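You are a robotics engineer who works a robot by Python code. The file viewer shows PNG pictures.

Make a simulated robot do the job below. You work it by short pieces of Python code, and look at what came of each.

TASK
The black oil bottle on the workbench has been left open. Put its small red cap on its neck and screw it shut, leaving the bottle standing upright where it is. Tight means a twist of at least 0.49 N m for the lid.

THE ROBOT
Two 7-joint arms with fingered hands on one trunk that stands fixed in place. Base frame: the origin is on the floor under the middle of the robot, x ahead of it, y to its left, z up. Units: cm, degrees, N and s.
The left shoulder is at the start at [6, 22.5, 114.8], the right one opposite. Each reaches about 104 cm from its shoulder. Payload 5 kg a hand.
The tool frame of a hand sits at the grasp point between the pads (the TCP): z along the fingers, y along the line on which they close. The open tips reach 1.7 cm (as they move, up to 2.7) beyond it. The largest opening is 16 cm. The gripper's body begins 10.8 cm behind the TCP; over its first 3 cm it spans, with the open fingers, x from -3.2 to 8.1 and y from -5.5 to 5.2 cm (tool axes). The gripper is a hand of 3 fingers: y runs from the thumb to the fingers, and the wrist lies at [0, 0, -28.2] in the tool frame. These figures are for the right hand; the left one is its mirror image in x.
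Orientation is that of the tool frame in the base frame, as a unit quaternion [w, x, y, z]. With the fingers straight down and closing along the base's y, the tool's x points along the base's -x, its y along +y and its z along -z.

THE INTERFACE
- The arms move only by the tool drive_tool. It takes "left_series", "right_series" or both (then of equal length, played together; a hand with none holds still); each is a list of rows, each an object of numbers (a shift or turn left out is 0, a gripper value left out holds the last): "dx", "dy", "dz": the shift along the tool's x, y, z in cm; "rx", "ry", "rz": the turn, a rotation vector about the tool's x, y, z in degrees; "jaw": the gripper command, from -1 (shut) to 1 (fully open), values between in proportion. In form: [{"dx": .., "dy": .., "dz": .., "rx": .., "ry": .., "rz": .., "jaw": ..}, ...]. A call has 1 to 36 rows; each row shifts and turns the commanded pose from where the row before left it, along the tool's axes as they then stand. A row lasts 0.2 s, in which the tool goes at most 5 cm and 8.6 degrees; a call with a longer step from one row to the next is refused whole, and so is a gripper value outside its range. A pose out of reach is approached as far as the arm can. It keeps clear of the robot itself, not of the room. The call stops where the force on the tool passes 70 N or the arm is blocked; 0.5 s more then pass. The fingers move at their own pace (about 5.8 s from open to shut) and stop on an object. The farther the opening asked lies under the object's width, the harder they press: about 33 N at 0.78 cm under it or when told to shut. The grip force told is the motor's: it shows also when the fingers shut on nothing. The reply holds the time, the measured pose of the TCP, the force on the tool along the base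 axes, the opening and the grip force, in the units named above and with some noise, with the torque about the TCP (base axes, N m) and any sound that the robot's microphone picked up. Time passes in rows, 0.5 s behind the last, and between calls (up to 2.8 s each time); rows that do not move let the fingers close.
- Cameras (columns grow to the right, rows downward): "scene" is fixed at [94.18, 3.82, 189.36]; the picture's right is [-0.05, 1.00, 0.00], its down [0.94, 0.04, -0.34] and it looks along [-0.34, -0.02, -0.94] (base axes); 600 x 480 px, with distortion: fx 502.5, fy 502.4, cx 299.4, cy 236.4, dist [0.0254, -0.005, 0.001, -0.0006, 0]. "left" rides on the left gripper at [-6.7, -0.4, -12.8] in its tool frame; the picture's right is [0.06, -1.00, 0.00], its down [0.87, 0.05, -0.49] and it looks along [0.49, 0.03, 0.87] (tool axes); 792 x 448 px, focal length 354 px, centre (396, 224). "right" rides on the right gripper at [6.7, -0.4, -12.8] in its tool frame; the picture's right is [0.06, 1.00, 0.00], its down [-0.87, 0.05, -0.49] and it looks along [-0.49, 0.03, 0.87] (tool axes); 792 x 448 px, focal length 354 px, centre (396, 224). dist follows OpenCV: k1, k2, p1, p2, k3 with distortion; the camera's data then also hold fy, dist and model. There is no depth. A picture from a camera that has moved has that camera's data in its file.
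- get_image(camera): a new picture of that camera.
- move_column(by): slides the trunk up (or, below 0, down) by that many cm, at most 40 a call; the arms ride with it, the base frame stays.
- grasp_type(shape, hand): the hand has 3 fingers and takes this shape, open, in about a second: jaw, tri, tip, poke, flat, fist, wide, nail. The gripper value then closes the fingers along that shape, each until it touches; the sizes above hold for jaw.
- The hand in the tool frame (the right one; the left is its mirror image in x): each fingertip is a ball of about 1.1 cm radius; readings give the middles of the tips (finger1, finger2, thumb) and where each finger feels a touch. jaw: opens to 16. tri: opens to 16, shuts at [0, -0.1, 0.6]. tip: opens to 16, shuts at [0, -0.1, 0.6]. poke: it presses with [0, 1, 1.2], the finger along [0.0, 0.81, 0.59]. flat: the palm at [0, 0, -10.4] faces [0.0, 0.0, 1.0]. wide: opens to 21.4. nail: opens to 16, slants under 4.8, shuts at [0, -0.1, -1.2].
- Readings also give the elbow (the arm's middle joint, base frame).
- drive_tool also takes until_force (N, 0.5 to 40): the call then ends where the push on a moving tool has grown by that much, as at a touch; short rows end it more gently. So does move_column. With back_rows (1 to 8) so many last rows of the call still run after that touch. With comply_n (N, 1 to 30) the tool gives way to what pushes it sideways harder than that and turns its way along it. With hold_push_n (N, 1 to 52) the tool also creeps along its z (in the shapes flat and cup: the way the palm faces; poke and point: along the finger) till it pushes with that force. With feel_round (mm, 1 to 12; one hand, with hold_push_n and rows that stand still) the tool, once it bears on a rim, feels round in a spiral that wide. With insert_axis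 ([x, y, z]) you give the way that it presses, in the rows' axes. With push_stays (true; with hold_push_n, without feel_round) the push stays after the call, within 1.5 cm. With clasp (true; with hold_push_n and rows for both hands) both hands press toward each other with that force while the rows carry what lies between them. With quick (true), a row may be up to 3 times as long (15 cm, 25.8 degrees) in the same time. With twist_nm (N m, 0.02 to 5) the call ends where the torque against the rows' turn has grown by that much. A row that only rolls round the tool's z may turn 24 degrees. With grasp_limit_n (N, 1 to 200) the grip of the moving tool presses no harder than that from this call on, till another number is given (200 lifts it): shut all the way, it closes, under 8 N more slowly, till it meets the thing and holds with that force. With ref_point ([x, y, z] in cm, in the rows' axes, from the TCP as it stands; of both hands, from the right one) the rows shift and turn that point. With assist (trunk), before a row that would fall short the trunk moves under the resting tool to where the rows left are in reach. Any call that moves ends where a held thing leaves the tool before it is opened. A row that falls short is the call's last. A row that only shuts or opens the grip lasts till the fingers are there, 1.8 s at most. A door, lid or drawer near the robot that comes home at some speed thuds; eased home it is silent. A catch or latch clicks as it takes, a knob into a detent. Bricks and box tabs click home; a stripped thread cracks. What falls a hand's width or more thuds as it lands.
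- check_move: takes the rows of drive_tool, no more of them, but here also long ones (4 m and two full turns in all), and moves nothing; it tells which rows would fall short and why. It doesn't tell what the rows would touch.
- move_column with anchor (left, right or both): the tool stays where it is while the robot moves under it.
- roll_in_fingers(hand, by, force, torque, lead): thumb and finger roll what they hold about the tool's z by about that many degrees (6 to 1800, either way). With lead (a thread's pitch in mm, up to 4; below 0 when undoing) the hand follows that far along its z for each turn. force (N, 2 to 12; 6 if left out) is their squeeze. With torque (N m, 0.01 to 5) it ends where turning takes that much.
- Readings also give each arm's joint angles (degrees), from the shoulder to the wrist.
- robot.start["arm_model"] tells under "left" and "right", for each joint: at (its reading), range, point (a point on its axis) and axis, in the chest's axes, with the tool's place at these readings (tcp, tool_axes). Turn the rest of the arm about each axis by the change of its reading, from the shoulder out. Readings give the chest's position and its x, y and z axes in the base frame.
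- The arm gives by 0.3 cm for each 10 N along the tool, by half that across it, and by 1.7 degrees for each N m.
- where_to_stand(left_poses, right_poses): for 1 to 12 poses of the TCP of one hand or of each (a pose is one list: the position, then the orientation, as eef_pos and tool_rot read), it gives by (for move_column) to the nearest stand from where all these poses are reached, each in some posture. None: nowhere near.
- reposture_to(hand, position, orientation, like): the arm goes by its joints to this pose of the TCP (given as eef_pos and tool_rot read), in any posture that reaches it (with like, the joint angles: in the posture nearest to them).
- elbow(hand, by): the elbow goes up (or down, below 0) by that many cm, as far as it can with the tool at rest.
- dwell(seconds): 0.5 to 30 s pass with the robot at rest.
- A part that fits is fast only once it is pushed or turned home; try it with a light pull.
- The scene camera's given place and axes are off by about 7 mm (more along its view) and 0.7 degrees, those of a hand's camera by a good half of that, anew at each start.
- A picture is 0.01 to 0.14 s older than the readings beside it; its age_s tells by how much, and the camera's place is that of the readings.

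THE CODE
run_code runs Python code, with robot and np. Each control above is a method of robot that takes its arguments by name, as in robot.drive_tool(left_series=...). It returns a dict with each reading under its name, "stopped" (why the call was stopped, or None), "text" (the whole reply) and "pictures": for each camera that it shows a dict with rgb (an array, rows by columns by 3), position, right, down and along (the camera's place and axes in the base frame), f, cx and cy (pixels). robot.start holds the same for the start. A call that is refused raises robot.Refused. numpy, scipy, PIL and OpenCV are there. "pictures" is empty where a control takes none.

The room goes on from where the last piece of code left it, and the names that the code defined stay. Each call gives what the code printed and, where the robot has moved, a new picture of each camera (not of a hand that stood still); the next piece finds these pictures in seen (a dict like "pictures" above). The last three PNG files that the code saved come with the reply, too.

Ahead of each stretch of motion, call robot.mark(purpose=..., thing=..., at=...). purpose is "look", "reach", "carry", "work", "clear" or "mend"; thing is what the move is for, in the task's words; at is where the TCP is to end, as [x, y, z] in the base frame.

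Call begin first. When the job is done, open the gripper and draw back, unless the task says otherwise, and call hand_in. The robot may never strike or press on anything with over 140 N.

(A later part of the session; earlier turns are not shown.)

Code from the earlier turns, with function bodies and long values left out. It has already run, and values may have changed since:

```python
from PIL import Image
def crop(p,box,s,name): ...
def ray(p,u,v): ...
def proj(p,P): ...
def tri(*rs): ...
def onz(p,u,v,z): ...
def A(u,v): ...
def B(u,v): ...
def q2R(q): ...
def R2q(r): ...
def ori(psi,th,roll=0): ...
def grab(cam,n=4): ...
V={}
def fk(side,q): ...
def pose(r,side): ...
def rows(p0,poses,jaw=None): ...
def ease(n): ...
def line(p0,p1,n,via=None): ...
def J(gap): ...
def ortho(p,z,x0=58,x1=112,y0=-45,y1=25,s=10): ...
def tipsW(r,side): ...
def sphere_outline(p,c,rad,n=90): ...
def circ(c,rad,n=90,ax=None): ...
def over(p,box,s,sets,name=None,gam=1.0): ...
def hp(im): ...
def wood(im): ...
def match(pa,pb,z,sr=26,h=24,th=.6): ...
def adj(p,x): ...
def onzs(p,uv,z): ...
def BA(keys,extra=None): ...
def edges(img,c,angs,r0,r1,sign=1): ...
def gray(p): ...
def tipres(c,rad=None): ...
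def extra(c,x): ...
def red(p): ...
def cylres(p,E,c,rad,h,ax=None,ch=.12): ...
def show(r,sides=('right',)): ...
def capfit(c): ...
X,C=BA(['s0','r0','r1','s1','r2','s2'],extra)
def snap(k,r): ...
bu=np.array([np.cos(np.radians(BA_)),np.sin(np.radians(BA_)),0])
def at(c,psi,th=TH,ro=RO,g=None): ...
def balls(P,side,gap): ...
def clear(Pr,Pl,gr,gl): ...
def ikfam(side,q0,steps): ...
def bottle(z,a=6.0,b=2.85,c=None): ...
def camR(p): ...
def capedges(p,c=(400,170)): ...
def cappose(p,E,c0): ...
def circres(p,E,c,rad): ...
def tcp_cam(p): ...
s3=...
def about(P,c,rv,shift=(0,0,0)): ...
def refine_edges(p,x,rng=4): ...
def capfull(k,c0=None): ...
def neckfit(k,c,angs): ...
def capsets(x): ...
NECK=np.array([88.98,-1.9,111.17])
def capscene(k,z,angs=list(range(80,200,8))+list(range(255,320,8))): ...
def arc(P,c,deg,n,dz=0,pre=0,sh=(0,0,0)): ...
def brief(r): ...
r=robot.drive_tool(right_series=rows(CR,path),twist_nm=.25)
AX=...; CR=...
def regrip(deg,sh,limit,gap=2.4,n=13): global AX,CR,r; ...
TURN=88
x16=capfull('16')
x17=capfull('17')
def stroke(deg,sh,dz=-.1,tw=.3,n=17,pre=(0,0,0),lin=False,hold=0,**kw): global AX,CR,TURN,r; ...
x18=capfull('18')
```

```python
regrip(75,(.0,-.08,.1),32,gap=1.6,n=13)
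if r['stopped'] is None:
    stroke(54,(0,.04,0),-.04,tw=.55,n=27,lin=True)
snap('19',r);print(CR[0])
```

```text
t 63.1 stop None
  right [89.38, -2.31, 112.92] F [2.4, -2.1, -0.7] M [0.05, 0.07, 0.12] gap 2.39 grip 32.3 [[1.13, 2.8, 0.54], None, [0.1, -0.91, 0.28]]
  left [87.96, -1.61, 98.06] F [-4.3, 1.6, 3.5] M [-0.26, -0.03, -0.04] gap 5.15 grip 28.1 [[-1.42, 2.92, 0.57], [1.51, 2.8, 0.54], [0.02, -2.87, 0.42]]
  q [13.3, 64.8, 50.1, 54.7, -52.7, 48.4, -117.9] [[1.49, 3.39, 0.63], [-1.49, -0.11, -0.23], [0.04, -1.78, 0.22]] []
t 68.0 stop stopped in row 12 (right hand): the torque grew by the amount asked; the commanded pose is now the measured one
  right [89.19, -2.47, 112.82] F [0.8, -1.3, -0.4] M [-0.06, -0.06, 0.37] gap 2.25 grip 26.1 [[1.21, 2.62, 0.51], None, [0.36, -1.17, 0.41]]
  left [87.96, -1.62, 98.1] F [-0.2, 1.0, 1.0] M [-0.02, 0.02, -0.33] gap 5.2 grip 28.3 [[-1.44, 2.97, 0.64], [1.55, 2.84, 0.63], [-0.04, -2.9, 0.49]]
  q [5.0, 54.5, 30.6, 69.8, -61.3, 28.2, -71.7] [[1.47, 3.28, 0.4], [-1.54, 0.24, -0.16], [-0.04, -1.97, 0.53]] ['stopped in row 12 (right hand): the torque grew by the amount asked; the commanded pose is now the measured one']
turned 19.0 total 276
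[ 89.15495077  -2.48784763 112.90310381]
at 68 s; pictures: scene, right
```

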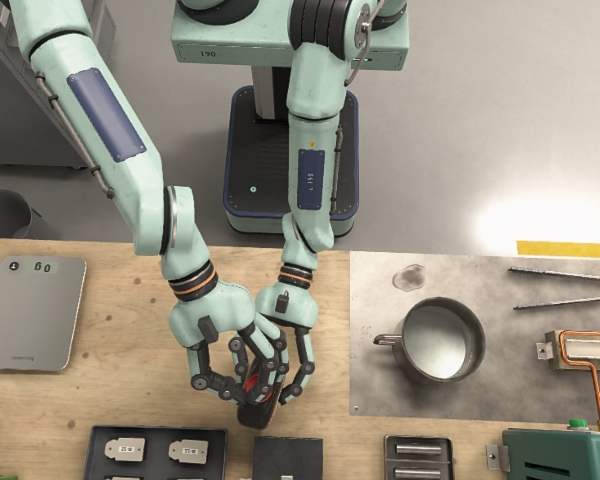

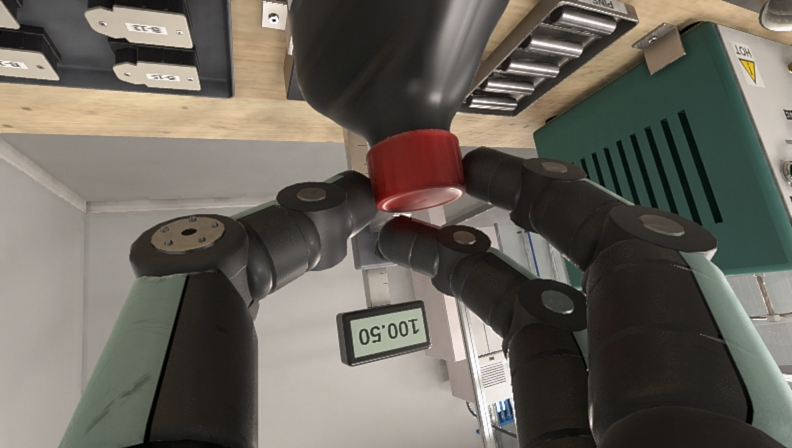

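```python
stroke(5,(0,0,0),0,tw=.48,n=5,lin=True,hold=2)
```

```text
t 70.2 stop None
  right [89.06, -2.46, 112.86] F [1.51, -2.61, 0.4] M [-0.12, -0.09, 0.66] gap 2.25 grip 27.6 [[1.14, 2.58, 0.58], None, [0.18, -1.26, 0.54]]
  left [87.94, -1.65, 98.11] F [-2.04, 2.3, 1.64] M [-0.07, -0.03, -0.64] gap 5.2 grip 27.9 [[-1.5, 2.96, 0.56], [1.44, 2.97, 0.67], [-0.02, -2.9, 0.43]]
  q [0.2, 52.4, 23.0, 72.1, -64.0, 24.6, -58.9] [[1.47, 3.28, 0.4], [-1.54, 0.24, -0.16], [-0.04, -1.97, 0.53]] []
turned 4.9 total 281
at 70 s; pictures: scene, right
```

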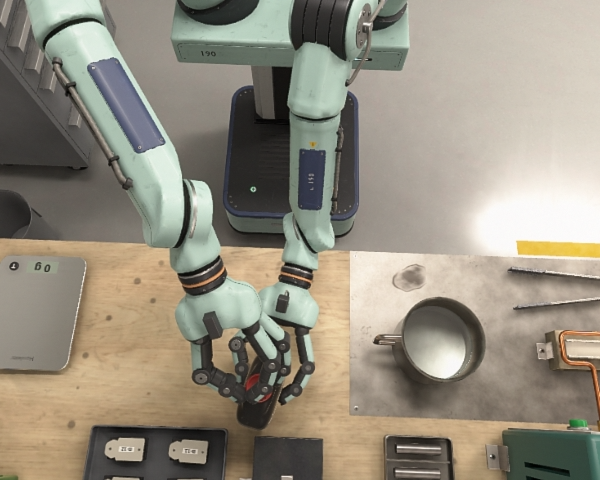

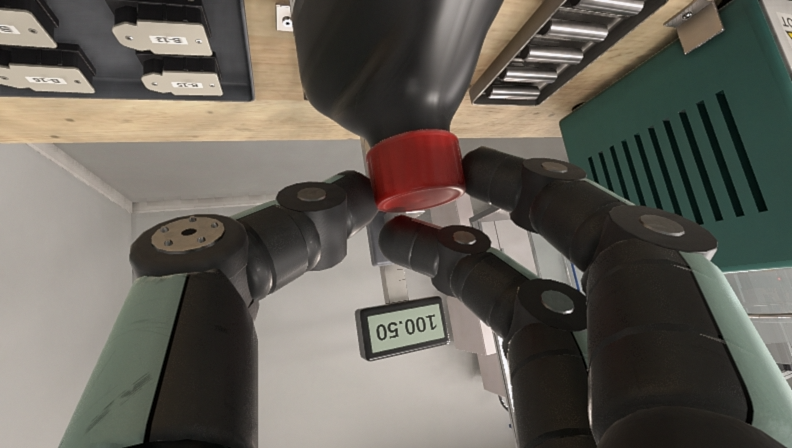

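```python
CR=pose(r,'right');CL=pose(r,'left')
RE=(CR[0]+[-14,-10,11],CR[1]);LE=(CL[0]-19*bu+[0,0,4],CL[1])
pr=line(CR,RE,12,via=CR[0]+[-4,-2,7])+[RE]*6
pl=[CL]*6+line(CL,LE,12)
print(robot.check_move(right_series=rows(CR,pr),left_series=rows(CL,pl))['text'])
robot.mark(purpose='clear',thing='black oil bottle',at=RE[0].round(2).tolist())
r=robot.drive_tool(right_series=[{'jaw':J(6)}]);brief(r)
r=robot.drive_tool(right_series=rows(CR,pr,1),left_series=rows(CL,pl,[J(10)]*12+[J(13)]*6));brief(r)
snap('20',r);V['l20']=grab('left')
Image.fromarray(np.hstack([over(C[k],(220,345,300,440),9,[circ(np.r_[s3.x[:2],111.14],s3.x[2],24)],None,.6) for k in ('s1','s20')])).save('n1.png')
uv=proj(C['r20'],NECK)[0].astype(int)
over(C['r20'],(int(uv[0])-70,max(0,int(uv[1])-90),int(uv[0])+70,int(uv[1])+50),6,[],'n2.png',.7);
```

```text
every row is in reach
left fingertips at the last pose, as now bent (base frame): [[71.0, 5.6, 103.4], [70.4, 5.7, 100.5], [68.9, -1.5, 102.1]]
right fingertips at the last pose, as now bent (base frame): [[73.5, -9.0, 123.2], [75.9, -12.1, 125.2], [75.8, -14.0, 123.2]]
t 72.1 stop None
  right [89.05, -2.47, 112.84] F [0.1, -1.0, 0.29] M [0.0, 0.0, -0.02] gap 6.42 grip 0.1 None
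  left [87.95, -1.7, 98.12] F [-0.07, -0.07, 0.24] M [0.03, 0.0, -0.03] gap 5.17 grip 27.8 [[-1.53, 2.9, 0.58], [1.55, 2.88, 0.56], [0.01, -2.79, 0.56]]
  q [-0.8, 52.1, 21.6, 72.3, -64.5, 24.4, -56.5] [[1.41, 4.89, 0.63], [-1.53, 4.03, 0.68], [-0.09, -4.19, 0.48]] []
t 76.2 stop None
  right [74.76, -12.25, 124.14] F [-0.1, 0.0, 0.7] M [0.0, -0.04, -0.01] gap 16.02 grip 0.0 None
  left [69.45, 2.22, 102.13] F [0.0, -1.4, -0.5] M [0.02, -0.05, 0.01] gap 12.71 grip 0.0 None
  q [13.4, 23.6, 30.8, 100.9, -54.5, 23.0, -61.4] [[1.53, 9.05, 0.69], [-1.52, 9.12, 0.61], [-0.05, -9.18, 0.56]] []
at 76 s; pictures: scene, right, left, n1.png, n2.png
```

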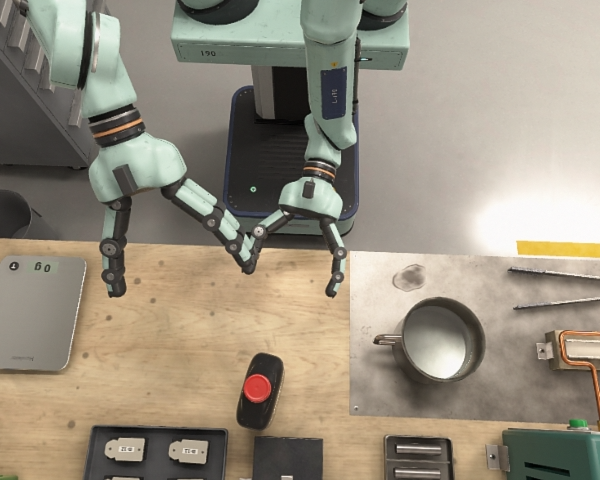

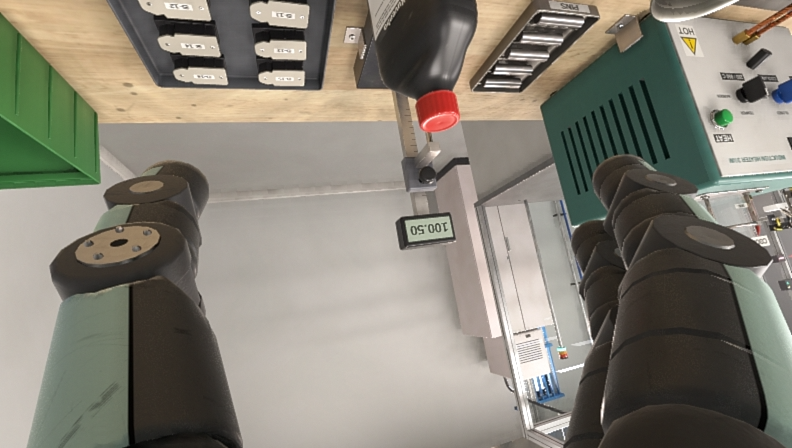

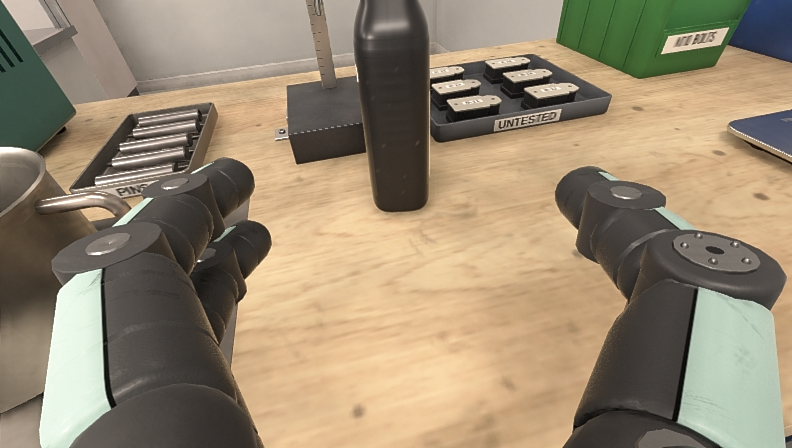

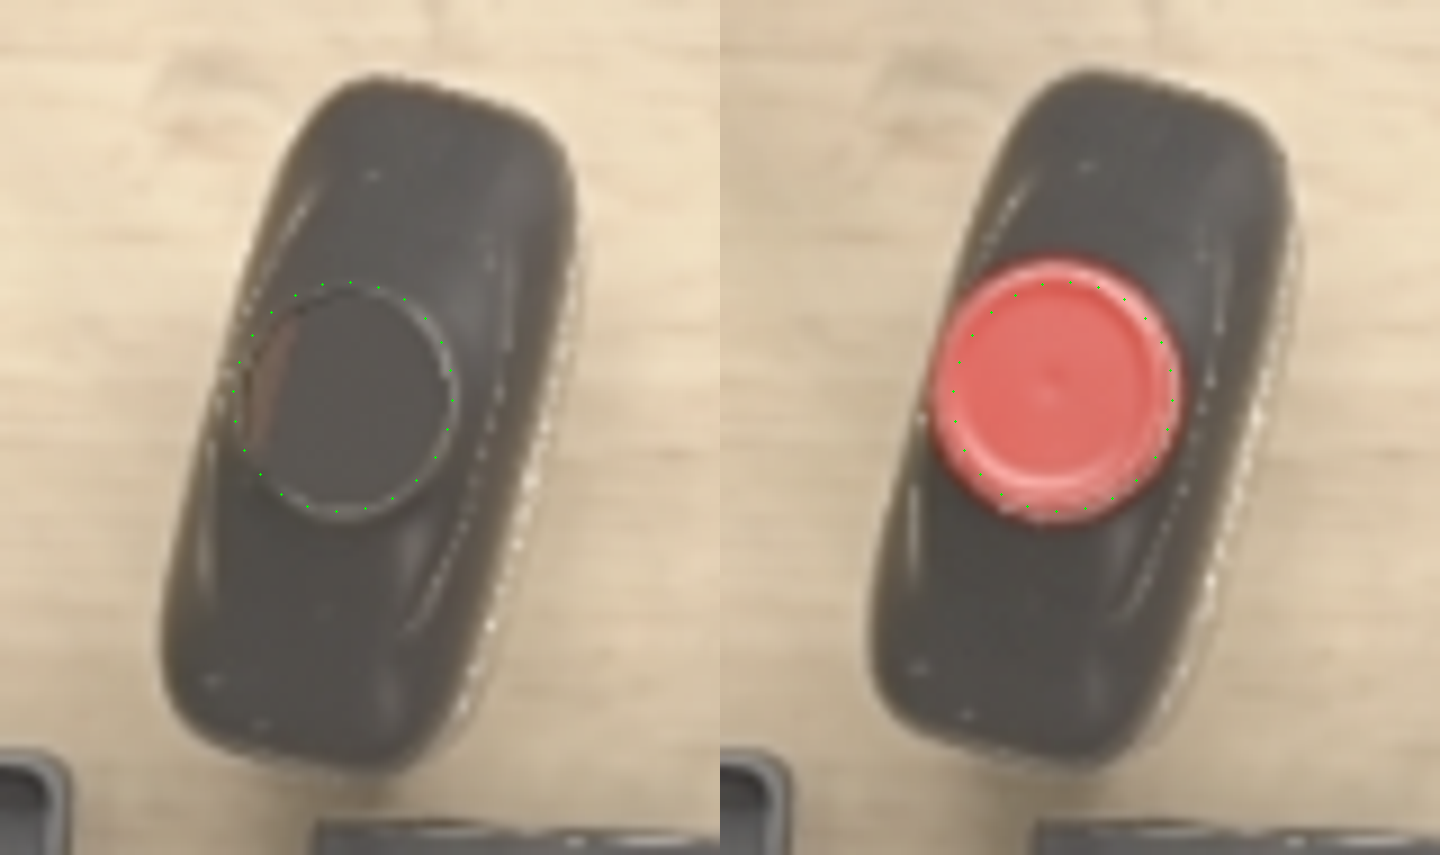

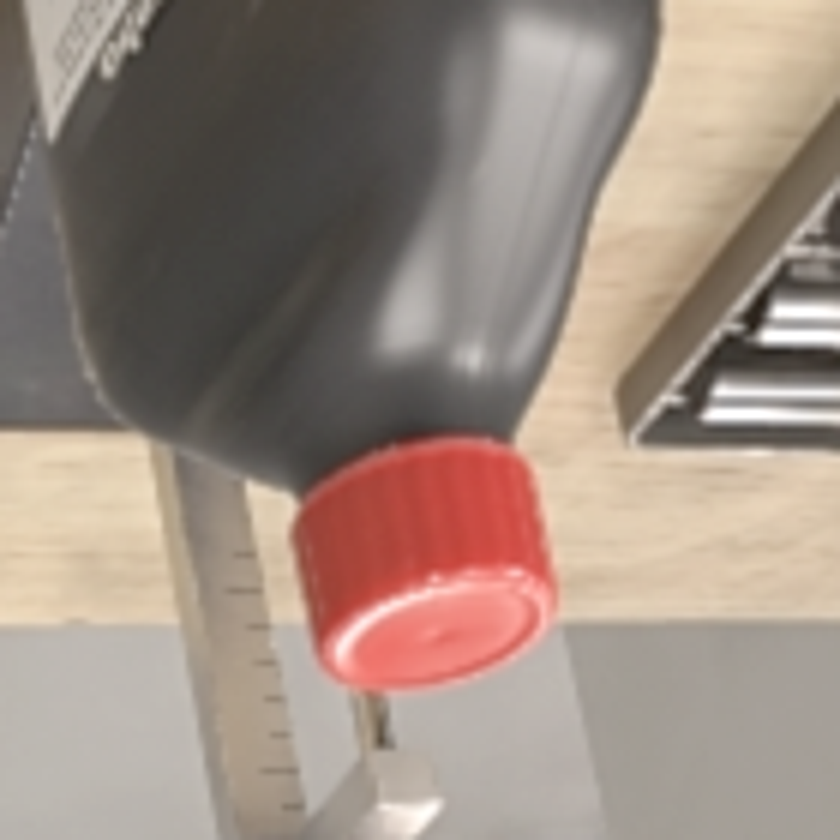

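Request:
hand_in()

```text
Handed in.
```

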